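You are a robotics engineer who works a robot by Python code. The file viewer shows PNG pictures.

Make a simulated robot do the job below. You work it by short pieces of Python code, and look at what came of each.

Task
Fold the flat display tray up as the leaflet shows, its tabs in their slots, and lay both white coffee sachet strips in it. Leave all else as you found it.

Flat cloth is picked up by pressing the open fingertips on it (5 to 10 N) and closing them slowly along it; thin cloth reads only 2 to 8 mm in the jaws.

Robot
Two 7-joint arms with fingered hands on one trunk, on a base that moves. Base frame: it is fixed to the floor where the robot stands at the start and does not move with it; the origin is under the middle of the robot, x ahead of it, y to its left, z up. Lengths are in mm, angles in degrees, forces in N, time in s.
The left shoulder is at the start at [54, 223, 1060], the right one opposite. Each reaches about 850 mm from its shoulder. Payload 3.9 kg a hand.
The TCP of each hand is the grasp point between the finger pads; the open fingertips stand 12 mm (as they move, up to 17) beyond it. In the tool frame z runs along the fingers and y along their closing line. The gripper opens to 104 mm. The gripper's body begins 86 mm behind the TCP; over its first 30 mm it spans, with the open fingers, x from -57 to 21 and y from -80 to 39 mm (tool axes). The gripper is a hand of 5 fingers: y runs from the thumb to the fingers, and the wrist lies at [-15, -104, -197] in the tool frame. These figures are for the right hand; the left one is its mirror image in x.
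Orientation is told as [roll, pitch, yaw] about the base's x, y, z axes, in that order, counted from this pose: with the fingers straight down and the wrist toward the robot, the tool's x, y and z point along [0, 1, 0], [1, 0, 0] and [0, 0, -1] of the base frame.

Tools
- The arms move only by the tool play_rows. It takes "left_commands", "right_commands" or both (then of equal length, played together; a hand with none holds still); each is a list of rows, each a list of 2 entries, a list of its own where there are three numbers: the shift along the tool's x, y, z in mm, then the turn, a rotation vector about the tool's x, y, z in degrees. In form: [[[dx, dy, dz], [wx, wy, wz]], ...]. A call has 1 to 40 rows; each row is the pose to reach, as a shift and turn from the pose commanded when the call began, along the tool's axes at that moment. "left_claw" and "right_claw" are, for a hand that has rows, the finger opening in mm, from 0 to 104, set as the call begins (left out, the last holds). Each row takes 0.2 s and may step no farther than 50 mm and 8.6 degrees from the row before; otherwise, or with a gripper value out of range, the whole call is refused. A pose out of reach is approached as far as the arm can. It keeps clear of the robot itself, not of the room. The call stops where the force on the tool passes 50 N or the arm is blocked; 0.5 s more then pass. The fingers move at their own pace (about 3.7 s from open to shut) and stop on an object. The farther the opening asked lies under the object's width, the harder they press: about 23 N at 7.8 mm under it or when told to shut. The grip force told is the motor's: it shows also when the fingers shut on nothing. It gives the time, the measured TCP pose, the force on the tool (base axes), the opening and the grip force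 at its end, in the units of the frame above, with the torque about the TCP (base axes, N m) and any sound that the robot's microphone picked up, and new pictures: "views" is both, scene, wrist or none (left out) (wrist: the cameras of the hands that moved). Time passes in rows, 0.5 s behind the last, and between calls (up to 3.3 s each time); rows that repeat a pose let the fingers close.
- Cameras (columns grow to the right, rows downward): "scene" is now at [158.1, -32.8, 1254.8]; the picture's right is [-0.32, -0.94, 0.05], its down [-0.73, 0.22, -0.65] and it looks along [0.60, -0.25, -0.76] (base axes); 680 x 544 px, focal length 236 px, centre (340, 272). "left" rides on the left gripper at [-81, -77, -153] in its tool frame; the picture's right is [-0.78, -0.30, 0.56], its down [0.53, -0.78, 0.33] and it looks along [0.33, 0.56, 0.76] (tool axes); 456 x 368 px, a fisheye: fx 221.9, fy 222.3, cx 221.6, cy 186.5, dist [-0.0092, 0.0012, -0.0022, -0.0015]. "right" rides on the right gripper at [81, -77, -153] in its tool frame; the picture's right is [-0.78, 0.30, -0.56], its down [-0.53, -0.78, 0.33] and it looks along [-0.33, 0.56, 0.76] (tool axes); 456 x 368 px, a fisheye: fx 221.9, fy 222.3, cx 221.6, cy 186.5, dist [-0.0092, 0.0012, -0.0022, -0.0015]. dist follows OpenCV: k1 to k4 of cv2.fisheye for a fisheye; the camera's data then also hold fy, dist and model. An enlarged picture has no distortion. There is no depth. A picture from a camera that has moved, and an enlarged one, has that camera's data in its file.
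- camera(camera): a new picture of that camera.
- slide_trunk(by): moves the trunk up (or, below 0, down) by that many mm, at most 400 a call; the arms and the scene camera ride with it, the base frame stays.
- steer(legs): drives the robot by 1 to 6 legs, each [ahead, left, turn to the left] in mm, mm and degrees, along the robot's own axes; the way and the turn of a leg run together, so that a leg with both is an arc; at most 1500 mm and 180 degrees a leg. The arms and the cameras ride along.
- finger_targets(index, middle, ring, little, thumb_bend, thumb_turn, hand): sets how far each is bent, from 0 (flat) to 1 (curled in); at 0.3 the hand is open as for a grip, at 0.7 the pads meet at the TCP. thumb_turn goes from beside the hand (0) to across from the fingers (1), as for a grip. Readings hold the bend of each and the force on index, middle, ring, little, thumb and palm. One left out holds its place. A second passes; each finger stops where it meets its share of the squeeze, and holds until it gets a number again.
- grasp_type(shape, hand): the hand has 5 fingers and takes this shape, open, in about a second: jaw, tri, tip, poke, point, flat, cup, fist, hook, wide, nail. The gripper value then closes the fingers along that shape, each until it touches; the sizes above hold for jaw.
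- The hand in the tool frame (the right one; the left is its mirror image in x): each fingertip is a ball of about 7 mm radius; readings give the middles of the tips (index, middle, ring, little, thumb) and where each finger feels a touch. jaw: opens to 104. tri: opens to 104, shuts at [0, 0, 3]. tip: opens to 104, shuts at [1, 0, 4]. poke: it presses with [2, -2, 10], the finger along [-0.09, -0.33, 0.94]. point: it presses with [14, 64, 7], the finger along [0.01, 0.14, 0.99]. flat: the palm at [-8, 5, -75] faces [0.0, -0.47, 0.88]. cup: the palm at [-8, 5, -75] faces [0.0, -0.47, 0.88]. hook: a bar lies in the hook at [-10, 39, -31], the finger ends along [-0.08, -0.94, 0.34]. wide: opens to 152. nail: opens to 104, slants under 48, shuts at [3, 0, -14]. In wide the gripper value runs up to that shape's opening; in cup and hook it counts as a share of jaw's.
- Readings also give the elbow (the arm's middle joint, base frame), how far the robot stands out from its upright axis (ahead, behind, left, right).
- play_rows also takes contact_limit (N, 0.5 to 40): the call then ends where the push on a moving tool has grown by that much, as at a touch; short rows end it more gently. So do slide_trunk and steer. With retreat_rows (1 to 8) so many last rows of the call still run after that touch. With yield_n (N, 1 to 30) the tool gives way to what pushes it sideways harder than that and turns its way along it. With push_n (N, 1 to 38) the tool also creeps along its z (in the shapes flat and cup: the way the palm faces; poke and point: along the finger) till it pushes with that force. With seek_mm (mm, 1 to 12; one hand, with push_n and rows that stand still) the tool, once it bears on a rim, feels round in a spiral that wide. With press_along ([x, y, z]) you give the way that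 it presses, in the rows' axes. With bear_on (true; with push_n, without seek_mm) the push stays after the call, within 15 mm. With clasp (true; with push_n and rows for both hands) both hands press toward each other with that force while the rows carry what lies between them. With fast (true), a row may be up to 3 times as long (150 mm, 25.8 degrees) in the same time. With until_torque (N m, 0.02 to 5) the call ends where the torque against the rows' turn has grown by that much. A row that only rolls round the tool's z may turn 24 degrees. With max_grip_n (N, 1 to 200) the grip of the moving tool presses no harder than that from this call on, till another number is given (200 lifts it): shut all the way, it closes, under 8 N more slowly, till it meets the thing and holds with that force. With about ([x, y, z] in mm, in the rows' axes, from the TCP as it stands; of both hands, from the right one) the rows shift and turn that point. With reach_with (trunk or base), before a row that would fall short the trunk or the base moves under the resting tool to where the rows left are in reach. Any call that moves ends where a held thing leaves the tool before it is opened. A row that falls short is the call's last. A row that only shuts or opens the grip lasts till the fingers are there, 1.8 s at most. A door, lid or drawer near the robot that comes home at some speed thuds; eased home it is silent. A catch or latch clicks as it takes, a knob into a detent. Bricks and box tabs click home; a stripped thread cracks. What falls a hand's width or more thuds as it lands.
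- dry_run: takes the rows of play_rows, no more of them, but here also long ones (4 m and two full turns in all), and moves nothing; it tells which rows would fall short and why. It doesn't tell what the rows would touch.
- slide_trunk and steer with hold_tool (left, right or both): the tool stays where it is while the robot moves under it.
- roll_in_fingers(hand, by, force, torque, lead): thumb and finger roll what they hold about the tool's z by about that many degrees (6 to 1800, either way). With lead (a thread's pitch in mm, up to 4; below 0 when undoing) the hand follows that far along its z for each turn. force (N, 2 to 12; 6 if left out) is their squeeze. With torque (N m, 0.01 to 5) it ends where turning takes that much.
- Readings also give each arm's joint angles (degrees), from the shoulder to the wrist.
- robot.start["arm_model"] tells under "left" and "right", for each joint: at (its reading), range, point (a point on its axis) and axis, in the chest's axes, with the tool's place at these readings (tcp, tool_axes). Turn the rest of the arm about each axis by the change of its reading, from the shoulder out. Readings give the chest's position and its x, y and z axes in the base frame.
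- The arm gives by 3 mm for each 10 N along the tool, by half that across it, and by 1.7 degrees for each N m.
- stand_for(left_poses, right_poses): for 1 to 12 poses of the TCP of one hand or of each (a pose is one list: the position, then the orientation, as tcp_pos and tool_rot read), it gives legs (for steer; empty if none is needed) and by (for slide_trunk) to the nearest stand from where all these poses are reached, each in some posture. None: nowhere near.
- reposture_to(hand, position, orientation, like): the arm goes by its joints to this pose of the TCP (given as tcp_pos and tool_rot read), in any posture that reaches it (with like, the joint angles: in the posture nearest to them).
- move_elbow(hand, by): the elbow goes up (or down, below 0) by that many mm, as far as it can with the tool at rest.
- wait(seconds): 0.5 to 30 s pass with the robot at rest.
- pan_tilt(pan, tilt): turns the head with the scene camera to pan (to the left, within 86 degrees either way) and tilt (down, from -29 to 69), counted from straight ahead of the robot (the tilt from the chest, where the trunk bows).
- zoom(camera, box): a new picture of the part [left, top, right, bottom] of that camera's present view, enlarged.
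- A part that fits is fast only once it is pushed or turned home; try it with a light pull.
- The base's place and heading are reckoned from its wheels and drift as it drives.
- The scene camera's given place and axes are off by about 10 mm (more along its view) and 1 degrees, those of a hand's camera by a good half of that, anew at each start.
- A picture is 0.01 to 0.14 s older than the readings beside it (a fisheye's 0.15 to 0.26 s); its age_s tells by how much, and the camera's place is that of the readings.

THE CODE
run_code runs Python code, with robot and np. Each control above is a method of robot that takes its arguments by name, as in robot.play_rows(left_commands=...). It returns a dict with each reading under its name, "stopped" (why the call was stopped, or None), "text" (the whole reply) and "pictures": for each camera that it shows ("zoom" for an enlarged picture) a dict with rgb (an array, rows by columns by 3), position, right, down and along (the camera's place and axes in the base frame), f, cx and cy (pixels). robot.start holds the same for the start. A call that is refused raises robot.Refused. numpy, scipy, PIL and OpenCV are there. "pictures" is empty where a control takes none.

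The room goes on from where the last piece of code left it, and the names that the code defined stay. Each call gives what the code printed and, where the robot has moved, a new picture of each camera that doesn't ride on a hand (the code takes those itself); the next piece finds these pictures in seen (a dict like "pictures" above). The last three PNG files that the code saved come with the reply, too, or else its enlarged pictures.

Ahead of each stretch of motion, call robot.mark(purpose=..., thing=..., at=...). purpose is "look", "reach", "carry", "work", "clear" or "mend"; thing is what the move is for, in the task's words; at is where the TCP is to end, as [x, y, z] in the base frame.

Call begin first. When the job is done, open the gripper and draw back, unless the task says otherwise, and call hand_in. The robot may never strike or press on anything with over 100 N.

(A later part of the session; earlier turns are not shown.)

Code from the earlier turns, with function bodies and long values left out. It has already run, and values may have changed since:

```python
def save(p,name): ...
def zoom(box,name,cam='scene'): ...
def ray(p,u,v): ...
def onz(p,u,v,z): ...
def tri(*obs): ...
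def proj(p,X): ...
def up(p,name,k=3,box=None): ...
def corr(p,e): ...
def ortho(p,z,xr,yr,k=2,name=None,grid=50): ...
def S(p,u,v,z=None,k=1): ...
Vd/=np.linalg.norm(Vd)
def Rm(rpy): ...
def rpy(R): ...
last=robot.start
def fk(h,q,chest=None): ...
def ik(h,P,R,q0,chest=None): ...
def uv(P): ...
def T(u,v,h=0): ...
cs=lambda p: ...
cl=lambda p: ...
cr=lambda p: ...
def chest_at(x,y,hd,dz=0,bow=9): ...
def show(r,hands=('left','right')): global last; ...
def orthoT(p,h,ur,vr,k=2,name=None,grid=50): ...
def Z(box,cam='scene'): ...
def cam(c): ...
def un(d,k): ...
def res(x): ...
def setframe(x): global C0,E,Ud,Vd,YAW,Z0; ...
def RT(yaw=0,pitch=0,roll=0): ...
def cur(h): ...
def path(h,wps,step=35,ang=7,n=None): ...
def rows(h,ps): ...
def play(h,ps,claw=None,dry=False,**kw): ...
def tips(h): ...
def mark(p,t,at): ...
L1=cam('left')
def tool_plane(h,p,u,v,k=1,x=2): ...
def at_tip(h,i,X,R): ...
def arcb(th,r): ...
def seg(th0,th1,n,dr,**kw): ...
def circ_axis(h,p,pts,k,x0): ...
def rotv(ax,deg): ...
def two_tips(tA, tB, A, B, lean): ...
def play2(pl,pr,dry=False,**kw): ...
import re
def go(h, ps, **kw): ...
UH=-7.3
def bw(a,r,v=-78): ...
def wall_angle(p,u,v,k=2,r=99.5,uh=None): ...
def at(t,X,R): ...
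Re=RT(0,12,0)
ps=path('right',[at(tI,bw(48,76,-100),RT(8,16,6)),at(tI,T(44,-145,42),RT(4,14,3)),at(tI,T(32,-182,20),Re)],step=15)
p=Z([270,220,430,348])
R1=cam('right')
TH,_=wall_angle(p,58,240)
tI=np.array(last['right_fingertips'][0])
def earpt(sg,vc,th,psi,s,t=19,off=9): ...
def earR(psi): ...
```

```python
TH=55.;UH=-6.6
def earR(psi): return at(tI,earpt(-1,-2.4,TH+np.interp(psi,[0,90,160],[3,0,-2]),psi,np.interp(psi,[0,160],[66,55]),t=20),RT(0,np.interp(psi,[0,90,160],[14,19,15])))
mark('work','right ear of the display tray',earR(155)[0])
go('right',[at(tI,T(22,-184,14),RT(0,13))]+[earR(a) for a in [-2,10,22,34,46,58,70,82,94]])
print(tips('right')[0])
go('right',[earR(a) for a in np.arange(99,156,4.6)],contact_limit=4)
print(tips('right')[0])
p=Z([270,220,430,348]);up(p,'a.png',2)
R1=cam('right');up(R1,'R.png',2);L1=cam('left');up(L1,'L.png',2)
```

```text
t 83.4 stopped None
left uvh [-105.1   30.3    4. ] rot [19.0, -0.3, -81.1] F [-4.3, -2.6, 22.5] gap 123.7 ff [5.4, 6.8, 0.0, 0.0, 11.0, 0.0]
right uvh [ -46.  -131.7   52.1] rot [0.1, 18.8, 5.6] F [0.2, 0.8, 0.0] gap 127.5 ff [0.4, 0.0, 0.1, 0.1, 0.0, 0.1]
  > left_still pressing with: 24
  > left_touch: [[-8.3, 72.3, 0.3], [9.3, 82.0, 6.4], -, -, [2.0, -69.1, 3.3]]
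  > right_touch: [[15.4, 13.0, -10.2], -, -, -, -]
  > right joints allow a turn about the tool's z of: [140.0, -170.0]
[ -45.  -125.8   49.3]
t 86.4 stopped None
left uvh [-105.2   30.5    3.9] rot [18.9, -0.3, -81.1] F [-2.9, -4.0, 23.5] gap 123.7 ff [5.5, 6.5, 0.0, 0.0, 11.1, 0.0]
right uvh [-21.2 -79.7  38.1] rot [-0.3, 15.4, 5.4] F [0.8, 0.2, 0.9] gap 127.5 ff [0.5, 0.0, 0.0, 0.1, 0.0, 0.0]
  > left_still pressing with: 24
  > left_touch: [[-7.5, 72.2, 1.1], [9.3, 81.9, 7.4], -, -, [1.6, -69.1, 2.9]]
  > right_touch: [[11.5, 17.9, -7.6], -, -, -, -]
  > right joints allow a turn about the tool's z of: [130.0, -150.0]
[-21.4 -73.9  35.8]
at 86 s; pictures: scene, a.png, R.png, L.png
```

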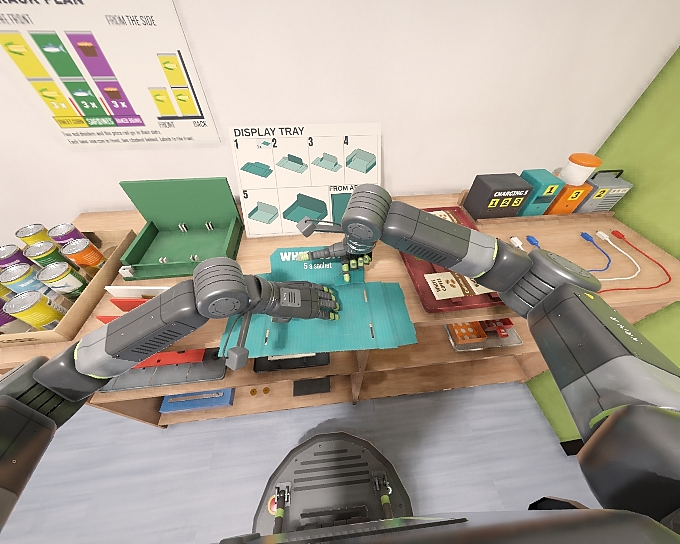

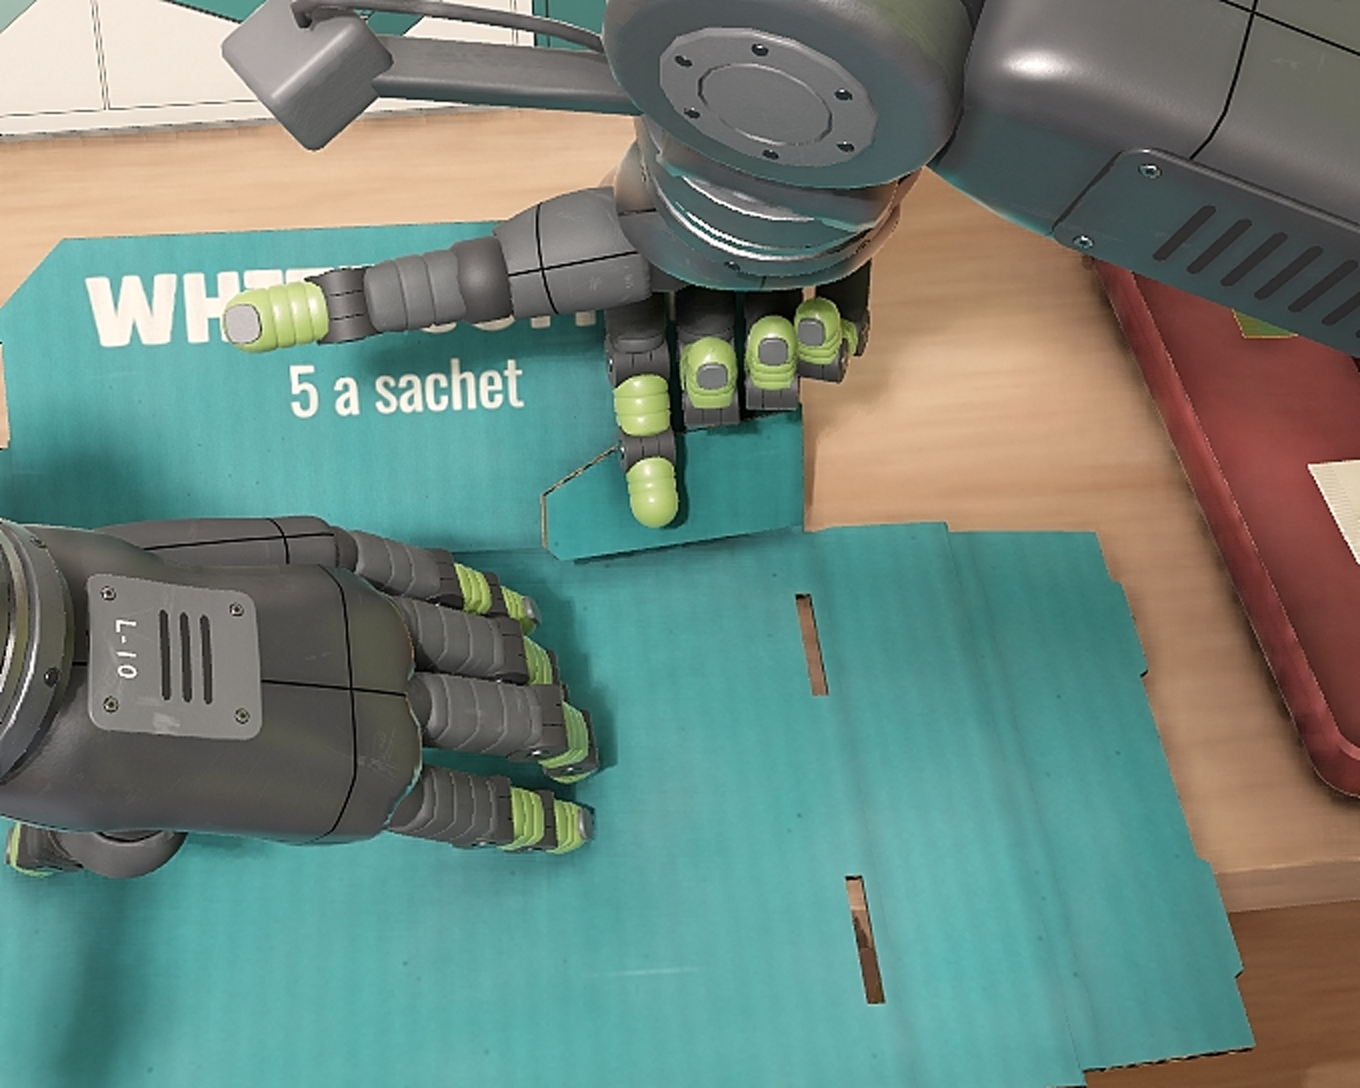

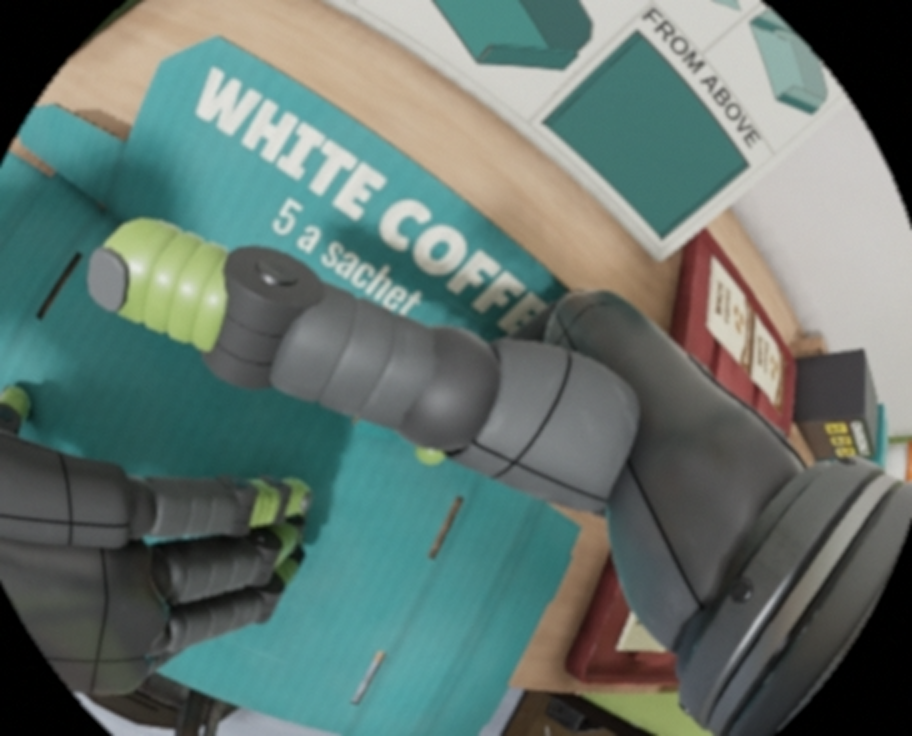

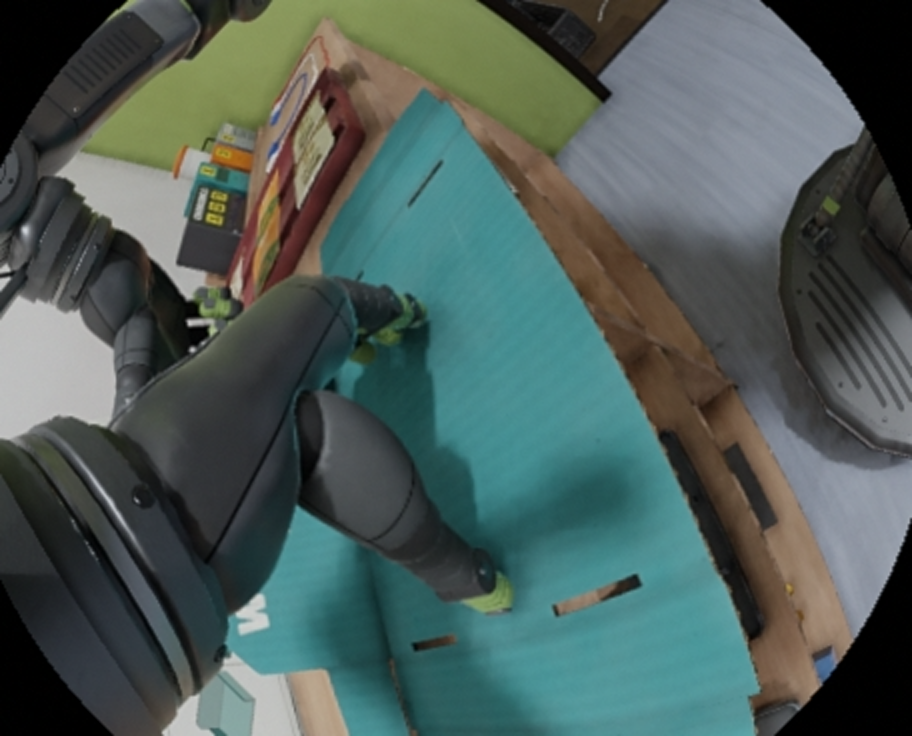

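```python
def go2(pl,pr,**kw):
    r=play2(pl,pr,**kw)
    if r['stopped'] and 'held thing left' in r['stopped']:
        m=re.search(r'row (\d+)',r['stopped']);k=max((int(m.group(1)) if m else len(pl))-2,0)
        kw.pop('left_claw',None);kw.pop('right_claw',None)
        n=max(len(path('left',pl[k:k+1])),len(path('right',pr[k:k+1])))
        r=play2(path('left',pl[k:k+1],n=n)+pl[k+1:],path('right',pr[k:k+1],n=n)+pr[k+1:],**kw)
    if r['stopped'] and 'as much as was asked' not in r['stopped']: raise RuntimeError(r['stopped'])
    return r
P,R=cur('left')
pl=path('left',[(P+[0,0,22],None),(T(-85,120,85),RT(-60,5,8))],n=9,step=20)
pr=path('right',[at(tI,T(-27,-95,62),RT(4,14)),at(tI,T(-35,-98,100),RT(18,9)),at(tI,T(-65,-90,110),RT(38,4))],n=9,step=20)
mark('clear','right ear of the display tray',pr[-1][0])
go2(pl,pr)
show(robot.grasp_type(shape='tip',hand='right'),[]);show(robot.grasp_type(shape='tip',hand='left'))
print(last['right_fingertips'],last['left_fingertips'])
p=Z([230,210,430,370]);up(p,'a.png',2)
R1=cam('right');up(R1,'R.png',2);L1=cam('left');up(L1,'L.png',2)
```

```text
t 87.5 stopped stopped in row 4 (left hand): the held thing left the tool; the commanded pose is now the measured one
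left uvh [-97.9  55.2  27.7] rot [15.4, 1.4, -74.2] F [-0.8, -0.2, 0.0] gap 114.4 ff [0.0, 0.0, 0.1, 0.0, 0.0, 0.0]
right uvh [ -28.3 -102.5   75.4] rot [0.1, 12.3, 14.9] F [0.6, 0.0, -0.1] gap 127.5 ff [0.0, 0.0, 0.1, 0.0, 0.0, 0.1]
  > left joints allow a turn about the tool's z of: [100.0, -110.0]
  > right joints allow a turn about the tool's z of: [140.0, -190.0]
  > stopped in row 4 (left hand): the held thing left the tool; the commanded pose is now the measured one
t 90.3 stopped None
left uvh [-84.7 120.3  86.3] rot [8.1, 5.1, -54.3] F [-0.8, -0.2, 0.1] gap 114.4 ff [0.0, 0.1, 0.0, 0.0, 0.1, 0.0]
right uvh [-65.3 -96.1 112.2] rot [0.0, 4.1, 43.4] F [-0.6, 0.2, -0.2] gap 127.6 ff [0.0, 0.1, 0.0, 0.0, 0.0, 0.0]
  > left joints allow a turn about the tool's z of: [190.0, -140.0]
  > right joints allow a turn about the tool's z of: [160.0, -200.0]
t 91.2 stopped None
t 92.1 stopped None
left uvh [-84.7 120.4  86.3] rot [8.1, 5.1, -54.2] F [0.4, 0.0, -0.8] gap 102.1 ff [0.0, 0.1, 0.1, 0.0, 0.0, 0.0]
right uvh [-65.3 -96.4 112.2] rot [0.0, 4.1, 43.4] F [-0.5, 0.0, -0.3] gap 98.8 ff [0.0, 0.0, 0.1, 0.1, 0.0, 0.0]
[[0.1, 57.7, 2.5], [-8.7, -3.3, -46.8], [-25.0, -7.0, -54.3], [-36.0, -7.9, -61.9], [1.0, -58.2, 1.5]] [[0.2, 57.4, 3.6], [9.8, -3.1, -43.6], [25.8, -7.3, -52.5], [36.5, -9.3, -56.0], [-0.2, -59.2, 2.6]]
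at 92 s; pictures: scene, a.png, R.png, L.png
```

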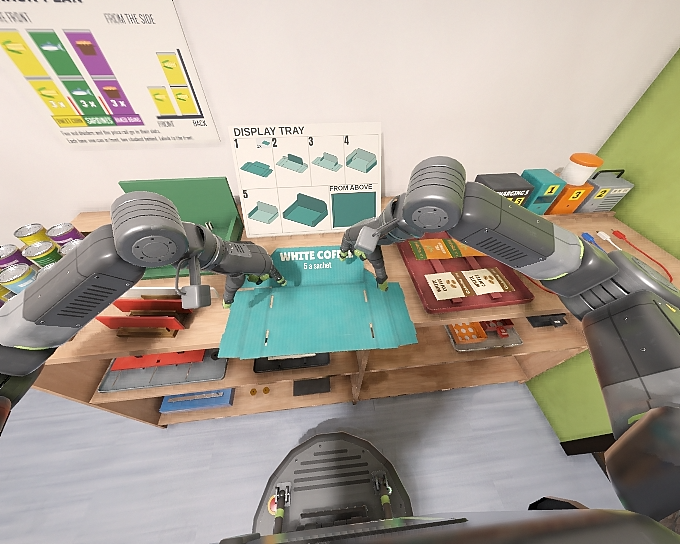

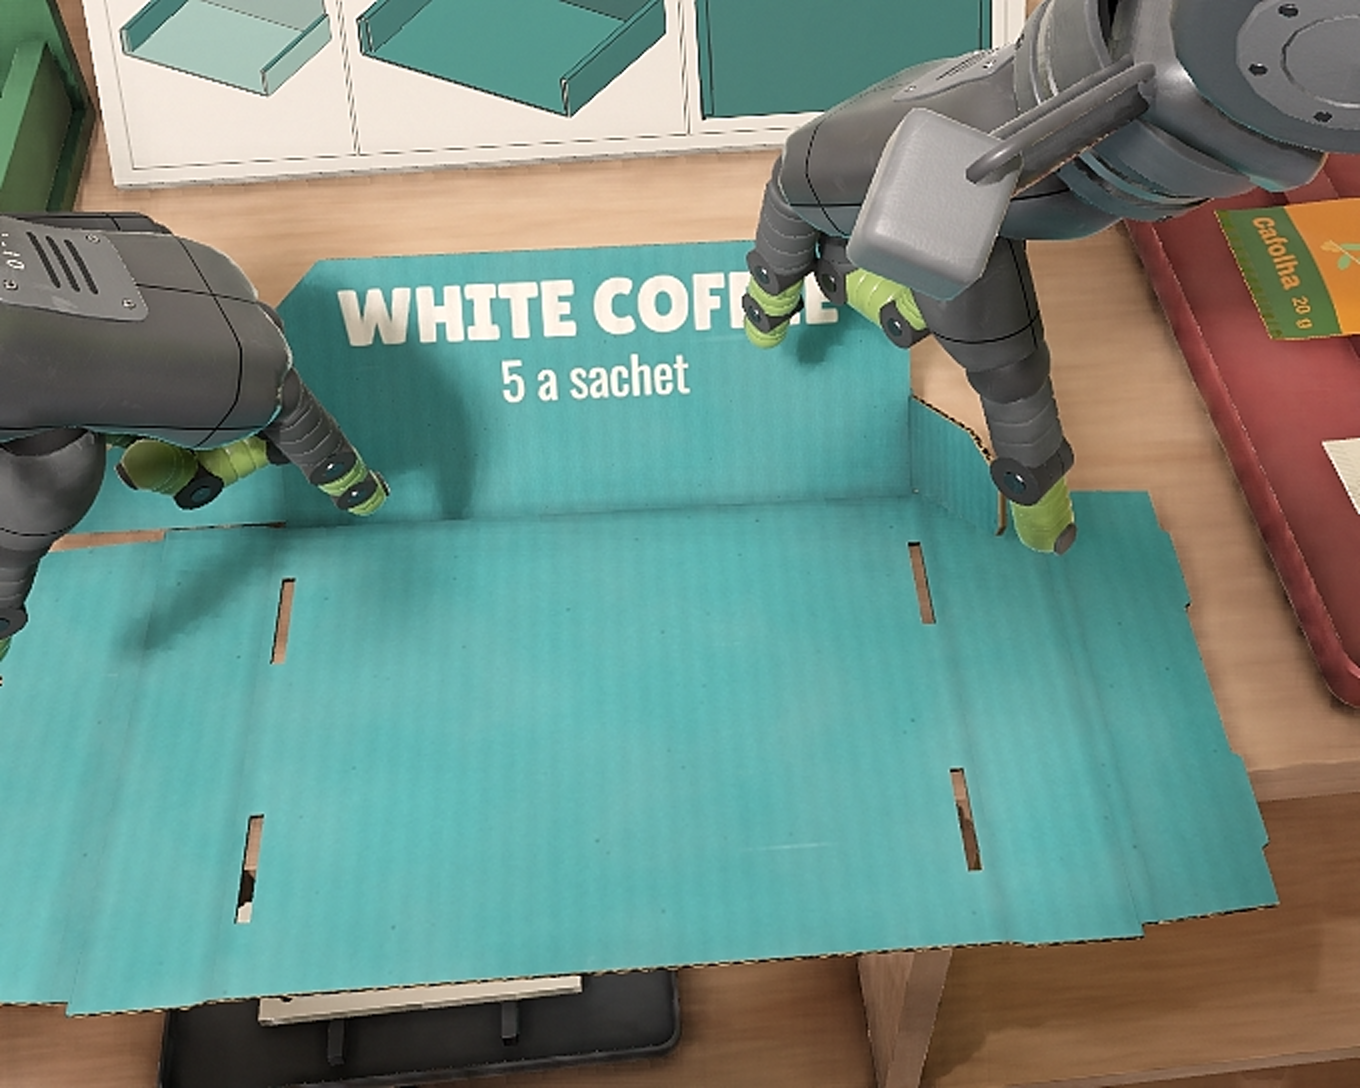

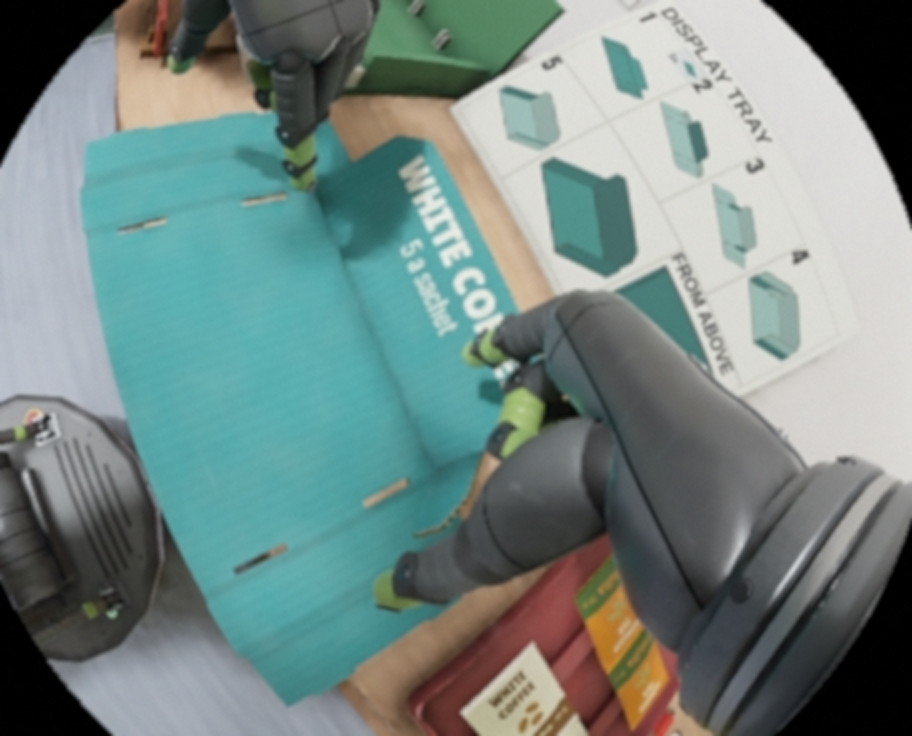

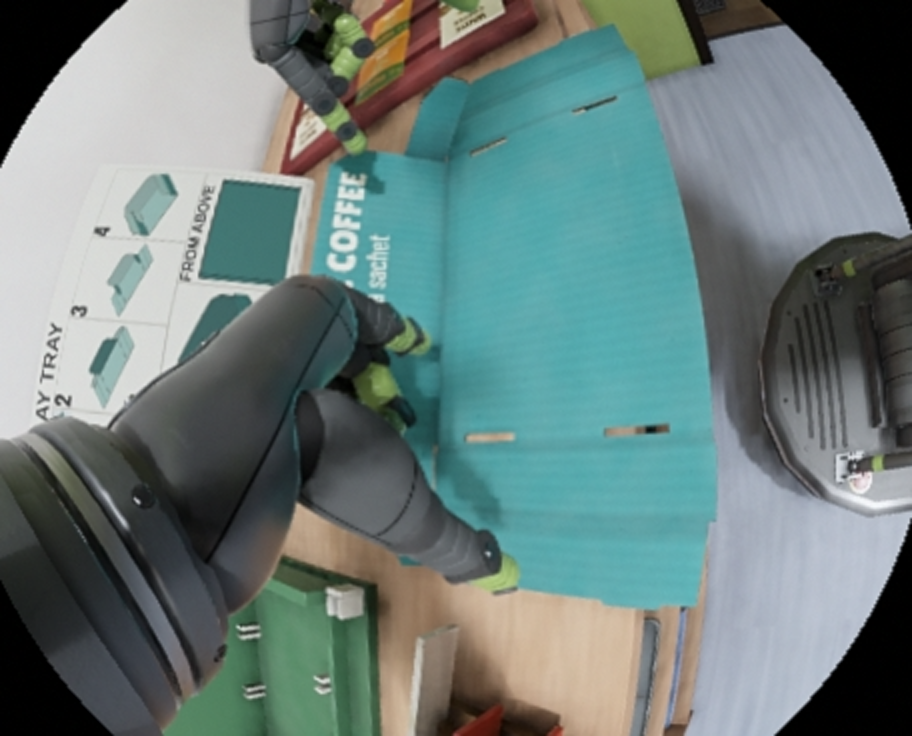

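```python
print([uv(S(p,*q,k=2)) for q in [(289,578),(244,921),(914,543),(975,869)]])
Pr,Rr=two_tips([-0.5,-59.2,2.4],[1,58.2,2.5],T(-110,-84,9),T(-106,33,9),6)
tL=np.array([-1,37,6.])
pr=path('right',[(T(-112,-45,90),RT(75,0,-3)),(Pr+[0,0,25],Rr),(Pr,Rr)],n=14)
pl=path('left',[at(tL,T(20,160,80),RT(-8,22,10)),at(tL,T(36,175,45),RT(0,25,10)),at(tL,T(29,177,19),RT(0,25,10))],n=14,step=20)
play2(pl,pr,dry=True)
mark('reach','left ear of the display tray',pl[-1][0])
go2(pl,pr,left_claw=60)
P,R=cur('right')
go('right',[(P,None)]*5,push_n=18,bear_on=True,press_along=(R.T@[0,0,-1]).tolist())
print(last['left_fingertips'],tips('left')[[0,4]],tips('right')[[0,4]])
p=Z([210,210,410,370]);up(p,'a.png',2)
L1=cam('left');up(L1,'L.png',2)
```

```text
[array([-29.2, 113.9,   0. ]), array([-160.7,  113.8,    0. ]), array([ -29.6, -116.7,    0. ]), array([-160.7, -116.5,   -0. ])]
every row is in reach
left fingertips at the last pose, as now bent (base frame): [[632.0, 63.0, 865.0], [598.0, 60.0, 934.0], [597.0, 76.0, 945.0], [597.0, 86.0, 951.0], [528.0, 53.0, 915.0]]
right fingertips at the last pose, as now bent (base frame): [[494.0, -94.0, 864.0], [501.0, -155.0, 913.0], [516.0, -158.0, 923.0], [526.0, -159.0, 931.0], [500.0, -211.0, 863.0]]
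t 95.5 stopped None
left uvh [ -1.9 175.   40.6] rot [10.0, 25.3, 5.5] F [0.6, -0.4, 0.4] gap 62.4 ff [0.0, 0.0, 0.1, 0.0, 0.1, 0.0]
right uvh [-106.2  -25.2   12.7] rot [-6.0, -0.1, 93.2] F [-0.1, 1.0, 0.3] gap 98.8 ff [0.0, 0.1, 0.1, 0.0, 0.1, 0.0]
  > left joints allow a turn about the tool's z of: [110.0, -110.0]
  > right joints allow a turn about the tool's z of: [90.0, -180.0]
t 97.0 stopped None
left uvh [ -3.8 177.1  40.1] rot [9.9, 25.2, 5.5] F [0.4, -0.1, 0.6] gap 62.4 ff [0.0, 0.1, 0.1, 0.0, 0.1, 0.0]
right uvh [-106.7  -23.4    7.4] rot [-6.4, -0.2, 93.0] F [-1.5, -1.1, 17.6] gap 91.4 ff [7.5, 0.0, 0.0, 0.1, 10.5, 0.0]
  > left_mean force: [-0.07, 0.08, 0.17]
  > right_mean force: [-1.12, -0.59, 12.56]
  > right_still pressing with: 18
  > right_touch: [[1.7, 62.9, 7.0], -, -, -, [0.8, -62.4, 6.4]]
  > right joints allow a turn about the tool's z of: [90.0, -180.0]
[[-0.1, 36.7, 5.1], [9.3, -3.0, -46.9], [26.0, -6.9, -54.5], [35.8, -7.9, -62.2], [0.2, -38.1, 3.2]] [[ 27.3 177.8  19.9]
 [-39.6 178.   53.5]] [[-103.5   35.9    5.4]
 [-109.7  -84.5    5.7]]
at 98 s; pictures: scene, a.png, L.png
```

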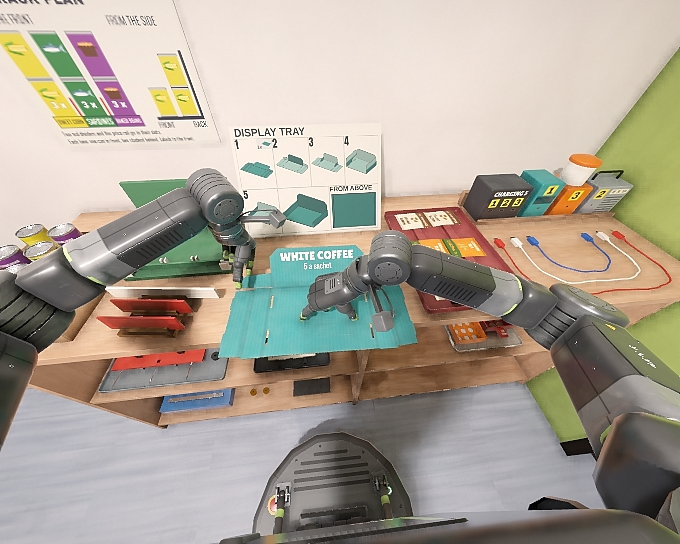

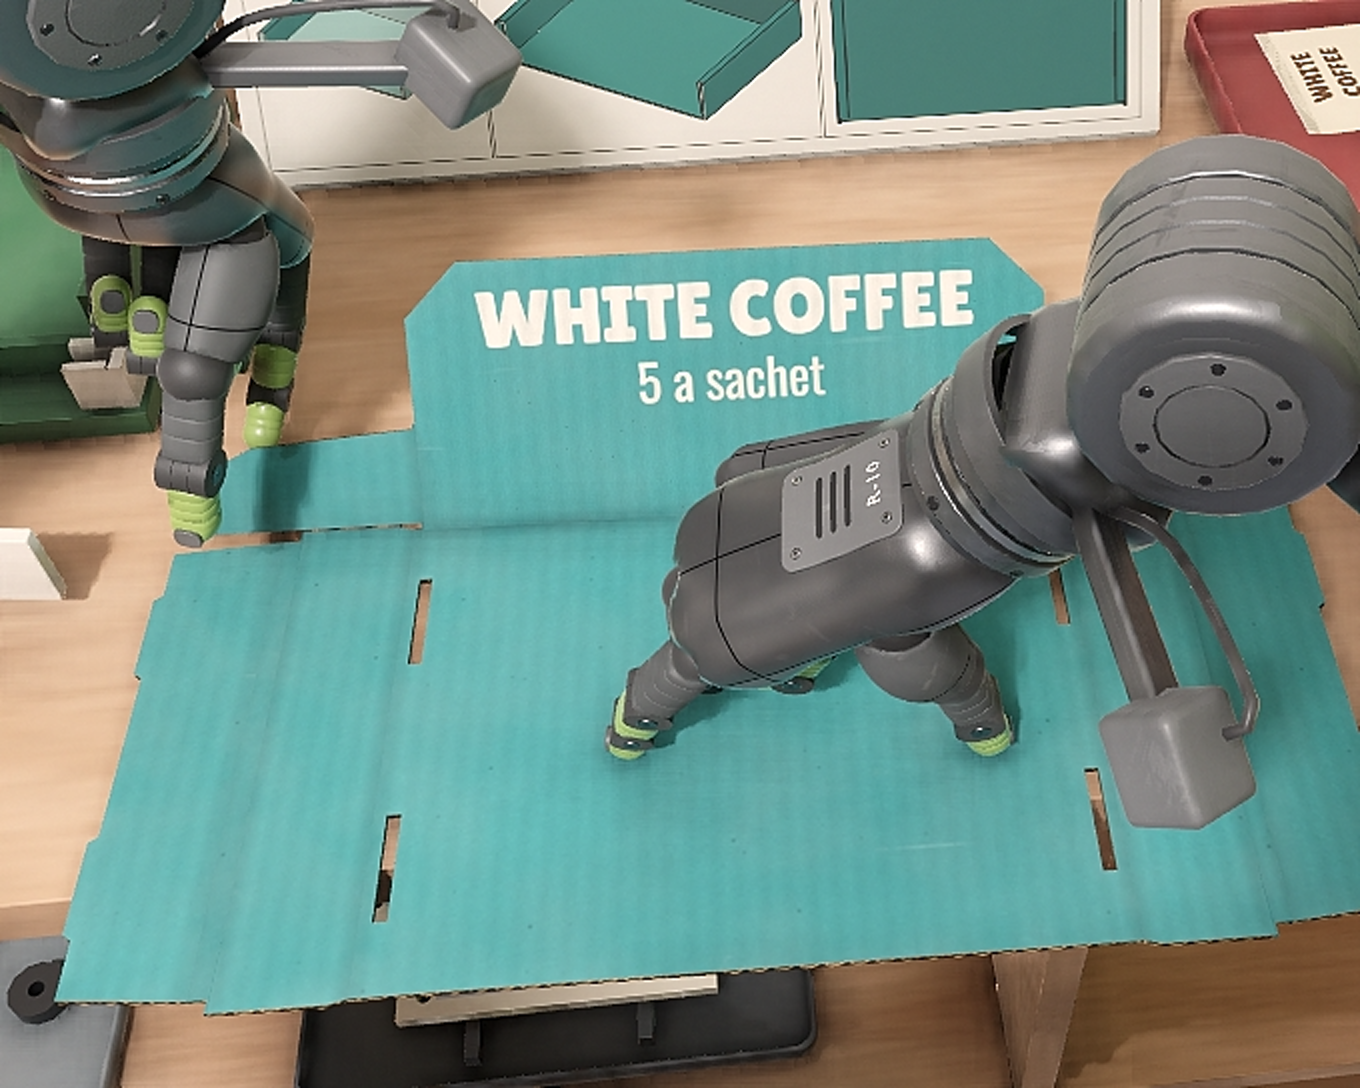

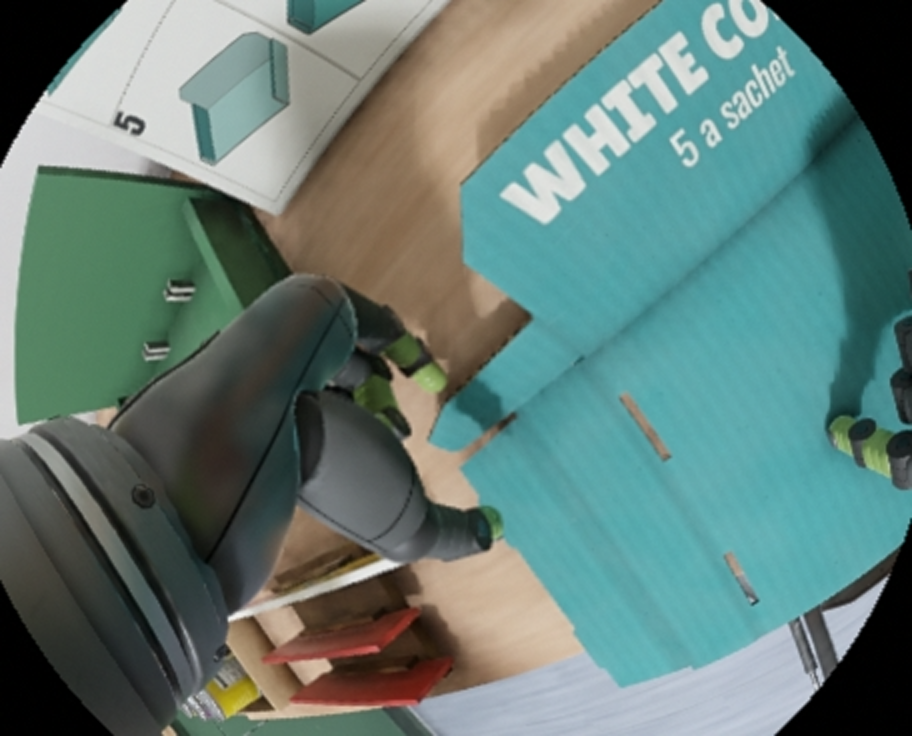

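```python
UH=-5.3;VC=-1.4;tL=np.array(last['left_fingertips'][0]);thL=np.array(last['left_fingertips'][4])
def earL(psi): return at(tL,earpt(1,VC,54+np.interp(psi,[0,90,160],[3,0,-3]),psi,np.interp(psi,[0,160],[62,55]),t=19),RT(0,np.interp(psi,[0,90,160],[25,27,24]),np.interp(psi,[0,90],[10,0])))
mark('work','left ear of the display tray',earL(160)[0])
go('left',[at(tL,T(21,178,13),RT(0,25,10))]+[earL(a) for a in [-2,10,23,36,49,62,75,88,101,114,126,137,147,155,160]])
print(tips('left')[[0,4]])
p=Z([210,210,410,370]);up(p,'a.png',2)
for yw in (-50,-70):
  for X,pt in [(T(-167,228,-22),-40),(T(-167,170,50),-30),(T(-167,108,74),-15)]:
    w=at(thL,X,RT(yw,pt));q,e=ik('left',*w,np.array(last['left_joint angles']));print(yw,q,round(e,1),uv(fk('left',q)[2][3]),uv(fk('left',q)[2][5]))
```

```text
t 102.9 stopped None
left uvh [-45.3  67.5  49.3] rot [0.2, 23.9, 5.7] F [-0.1, 0.0, 0.1] gap 62.4 ff [0.3, 0.1, 0.1, 0.0, 0.0, 0.1]
right uvh [-106.6  -24.     8.1] rot [-6.4, -0.6, 93.0] F [-0.6, 1.0, 19.3] gap 87.8 ff [9.8, 0.0, 0.1, 0.1, 9.1, 0.0]
  > right_still pressing with: 18
  > right_touch: [[3.5, 61.9, 8.2], -, -, -, [2.9, -67.0, 6.5]]
  > left joints allow a turn about the tool's z of: [140.0, -110.0]
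[[-13.5  68.2  30.4]
 [-81.5  67.7  61.8]]
-50 [ 47.4  87.9 -86.6 125.3  46.7  20.3  11.6] 0.0 [-458.7  539.6  261. ] [-271.1  375.1   89. ]
-50 [ 61.6  83.9 -80.3 140.2  41.4 -13.3  31. ] 0.0 [-433.8  537.1  257.3] [-257.   300.2  190.4]
-50 [ 64.7  60.4 -66.2 141.3  54.  -53.4  32.5] 0.0 [-321.7  491.3  203.7] [-230.2  206.2  250.4]
-70 [ 57.8  83.2 -90.3 114.2   0.6  36.2  55.4] 0.0 [-434.1  536.3  248.8] [-214.6  401.8   88.9]
-70 [ 28.6  76.1 -38.9 129.7 117.4 -31.1 -51. ] 0.0 [-429.2  528.5  207.6] [-207.   323.1  190.5]
-70 [ 60.7  59.6 -59.7 133.8  81.1 -49.8  -3. ] 0.0 [-323.7  489.1  192.8] [-192.8  221.9  250.5]
at 103 s; pictures: scene, a.png
```

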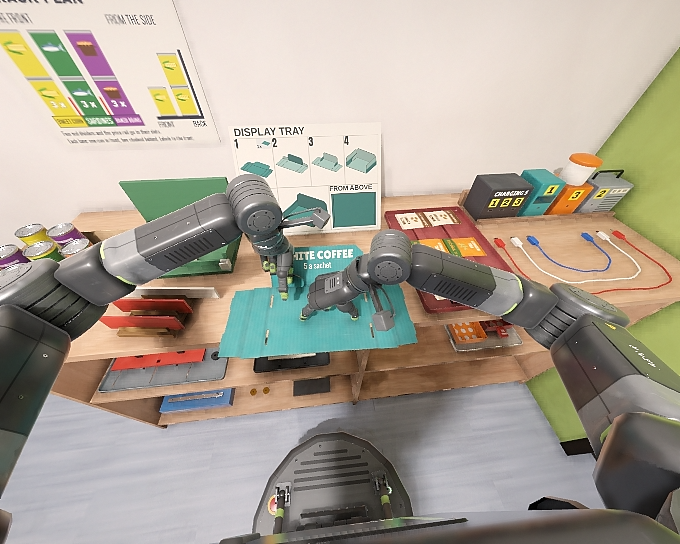

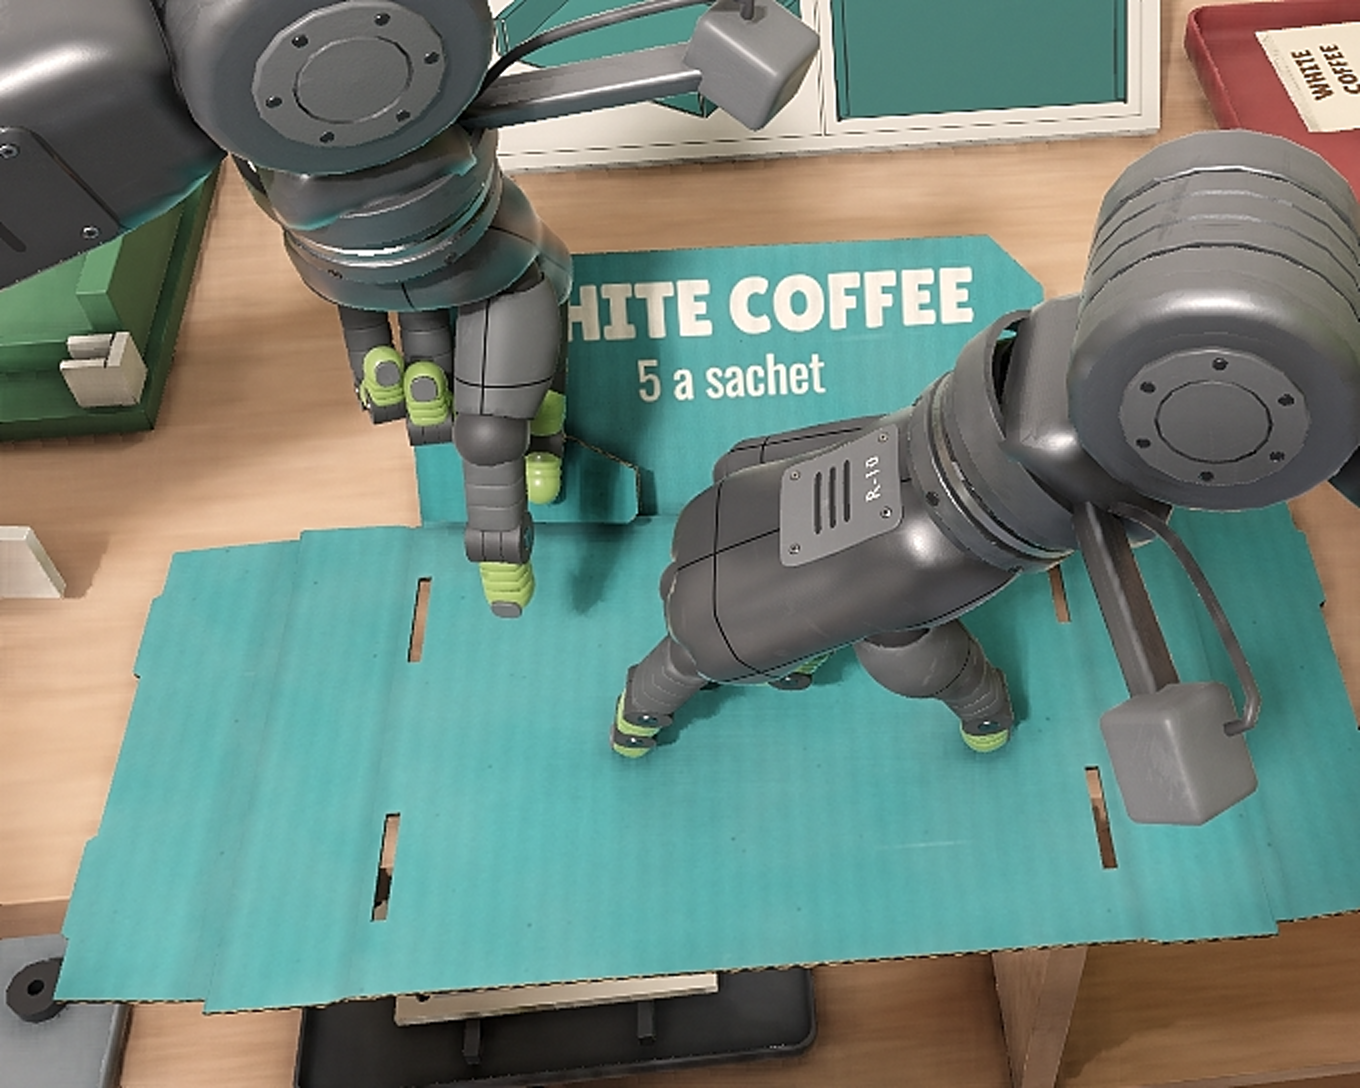

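```python
def RL(yaw,pitch,lean=0): return rotv(Vd,-lean)@RT(yaw,pitch)
Rs_=RL(-75,-36,14)
ps=path('left',[at(tL,T(-15,88,62),RT(0,22)),at(tL,T(-25,110,100),RT(-12,14)),at(thL,T(-150,200,70),RL(-55,-18,8)),at(thL,T(-168,230,20),Rs_),at(thL,T(-166,226,-12),Rs_),at(thL,T(-164,203,-21),Rs_)],step=22)
play('left',ps,dry=True)
w=ps[-1]
print([uv(w[0]+w[1]@np.array(t)) for t in last['left_fingertips']+[[58,-50,-100],[58,-80,-116],[45,10,-35],[15,-104,-197]]])
```

```text
every row is in reach
left fingertips at the last pose, as now bent (base frame): [[429.0, 11.0, 876.0], [412.0, 72.0, 891.0], [423.0, 84.0, 899.0], [430.0, 93.0, 906.0], [419.0, 69.0, 831.0]]
[array([-158.6,  143.9,   24.7]), array([-170.5,  206.4,   40.4]), array([-157.7,  218.1,   47.6]), array([-151.2,  225.7,   55. ]), array([-164.,  203.,  -21.]), array([-146. ,  285.9,   62.3]), array([-153.3,  318.4,   55.7]), array([-132.2,  198.7,   47.9]), array([-222.9,  372. ,   91.3])]
at 105 s; pictures: scene
```

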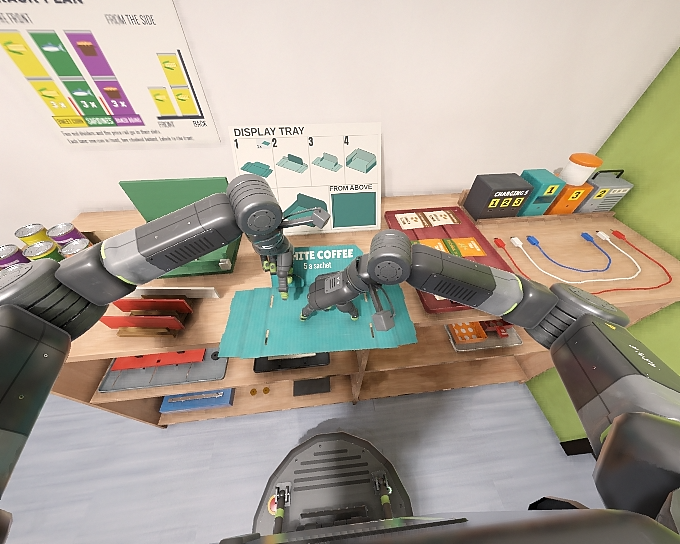

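```python
Rs_=RL(-78,-36,11)
ps=path('left',[at(tL,T(-15,88,62),RT(0,22)),at(tL,T(-25,110,100),RT(-12,14)),at(thL,T(-150,200,70),RL(-55,-18,8)),at(thL,T(-165,226,20),Rs_),at(thL,T(-163,223,-2),Rs_)],step=22)
mark('reach','left side wall of the display tray',ps[-1][0])
go('left',ps);print(tips('left')[[0,4]],last['left_joint angles'])
p=Z([170,225,340,361]);up(p,'a.png',2)
L1=cam('left');up(L1,'L.png',2);R1=cam('right');up(R1,'R.png',2)
```

```text
t 110.1 stopped None
left uvh [-161.5  195.2   22.5] rot [13.7, -37.8, -80.6] F [0.1, 0.6, -0.3] gap 62.8 ff [0.1, 0.0, 0.1, 0.0, 0.0, 0.0]
right uvh [-107.7  -21.7    8.1] rot [-6.6, -0.7, 93.0] F [1.2, 0.5, 18.1] gap 87.8 ff [10.2, 0.0, 0.0, 0.0, 8.2, 0.0]
  > right_still pressing with: 18
  > right_touch: [[2.5, 61.1, 8.1], -, -, -, [3.3, -67.2, 7.4]]
  > left joints allow a turn about the tool's z of: [150.0, -80.0]
[[-157.7  163.7   41.8]
 [-162.4  223.4   -3.2]] [17.4, 81.1, -41.4, 116.7, 160.2, -39.8, -115.5]
at 112 s; pictures: scene, a.png, L.png, R.png
```

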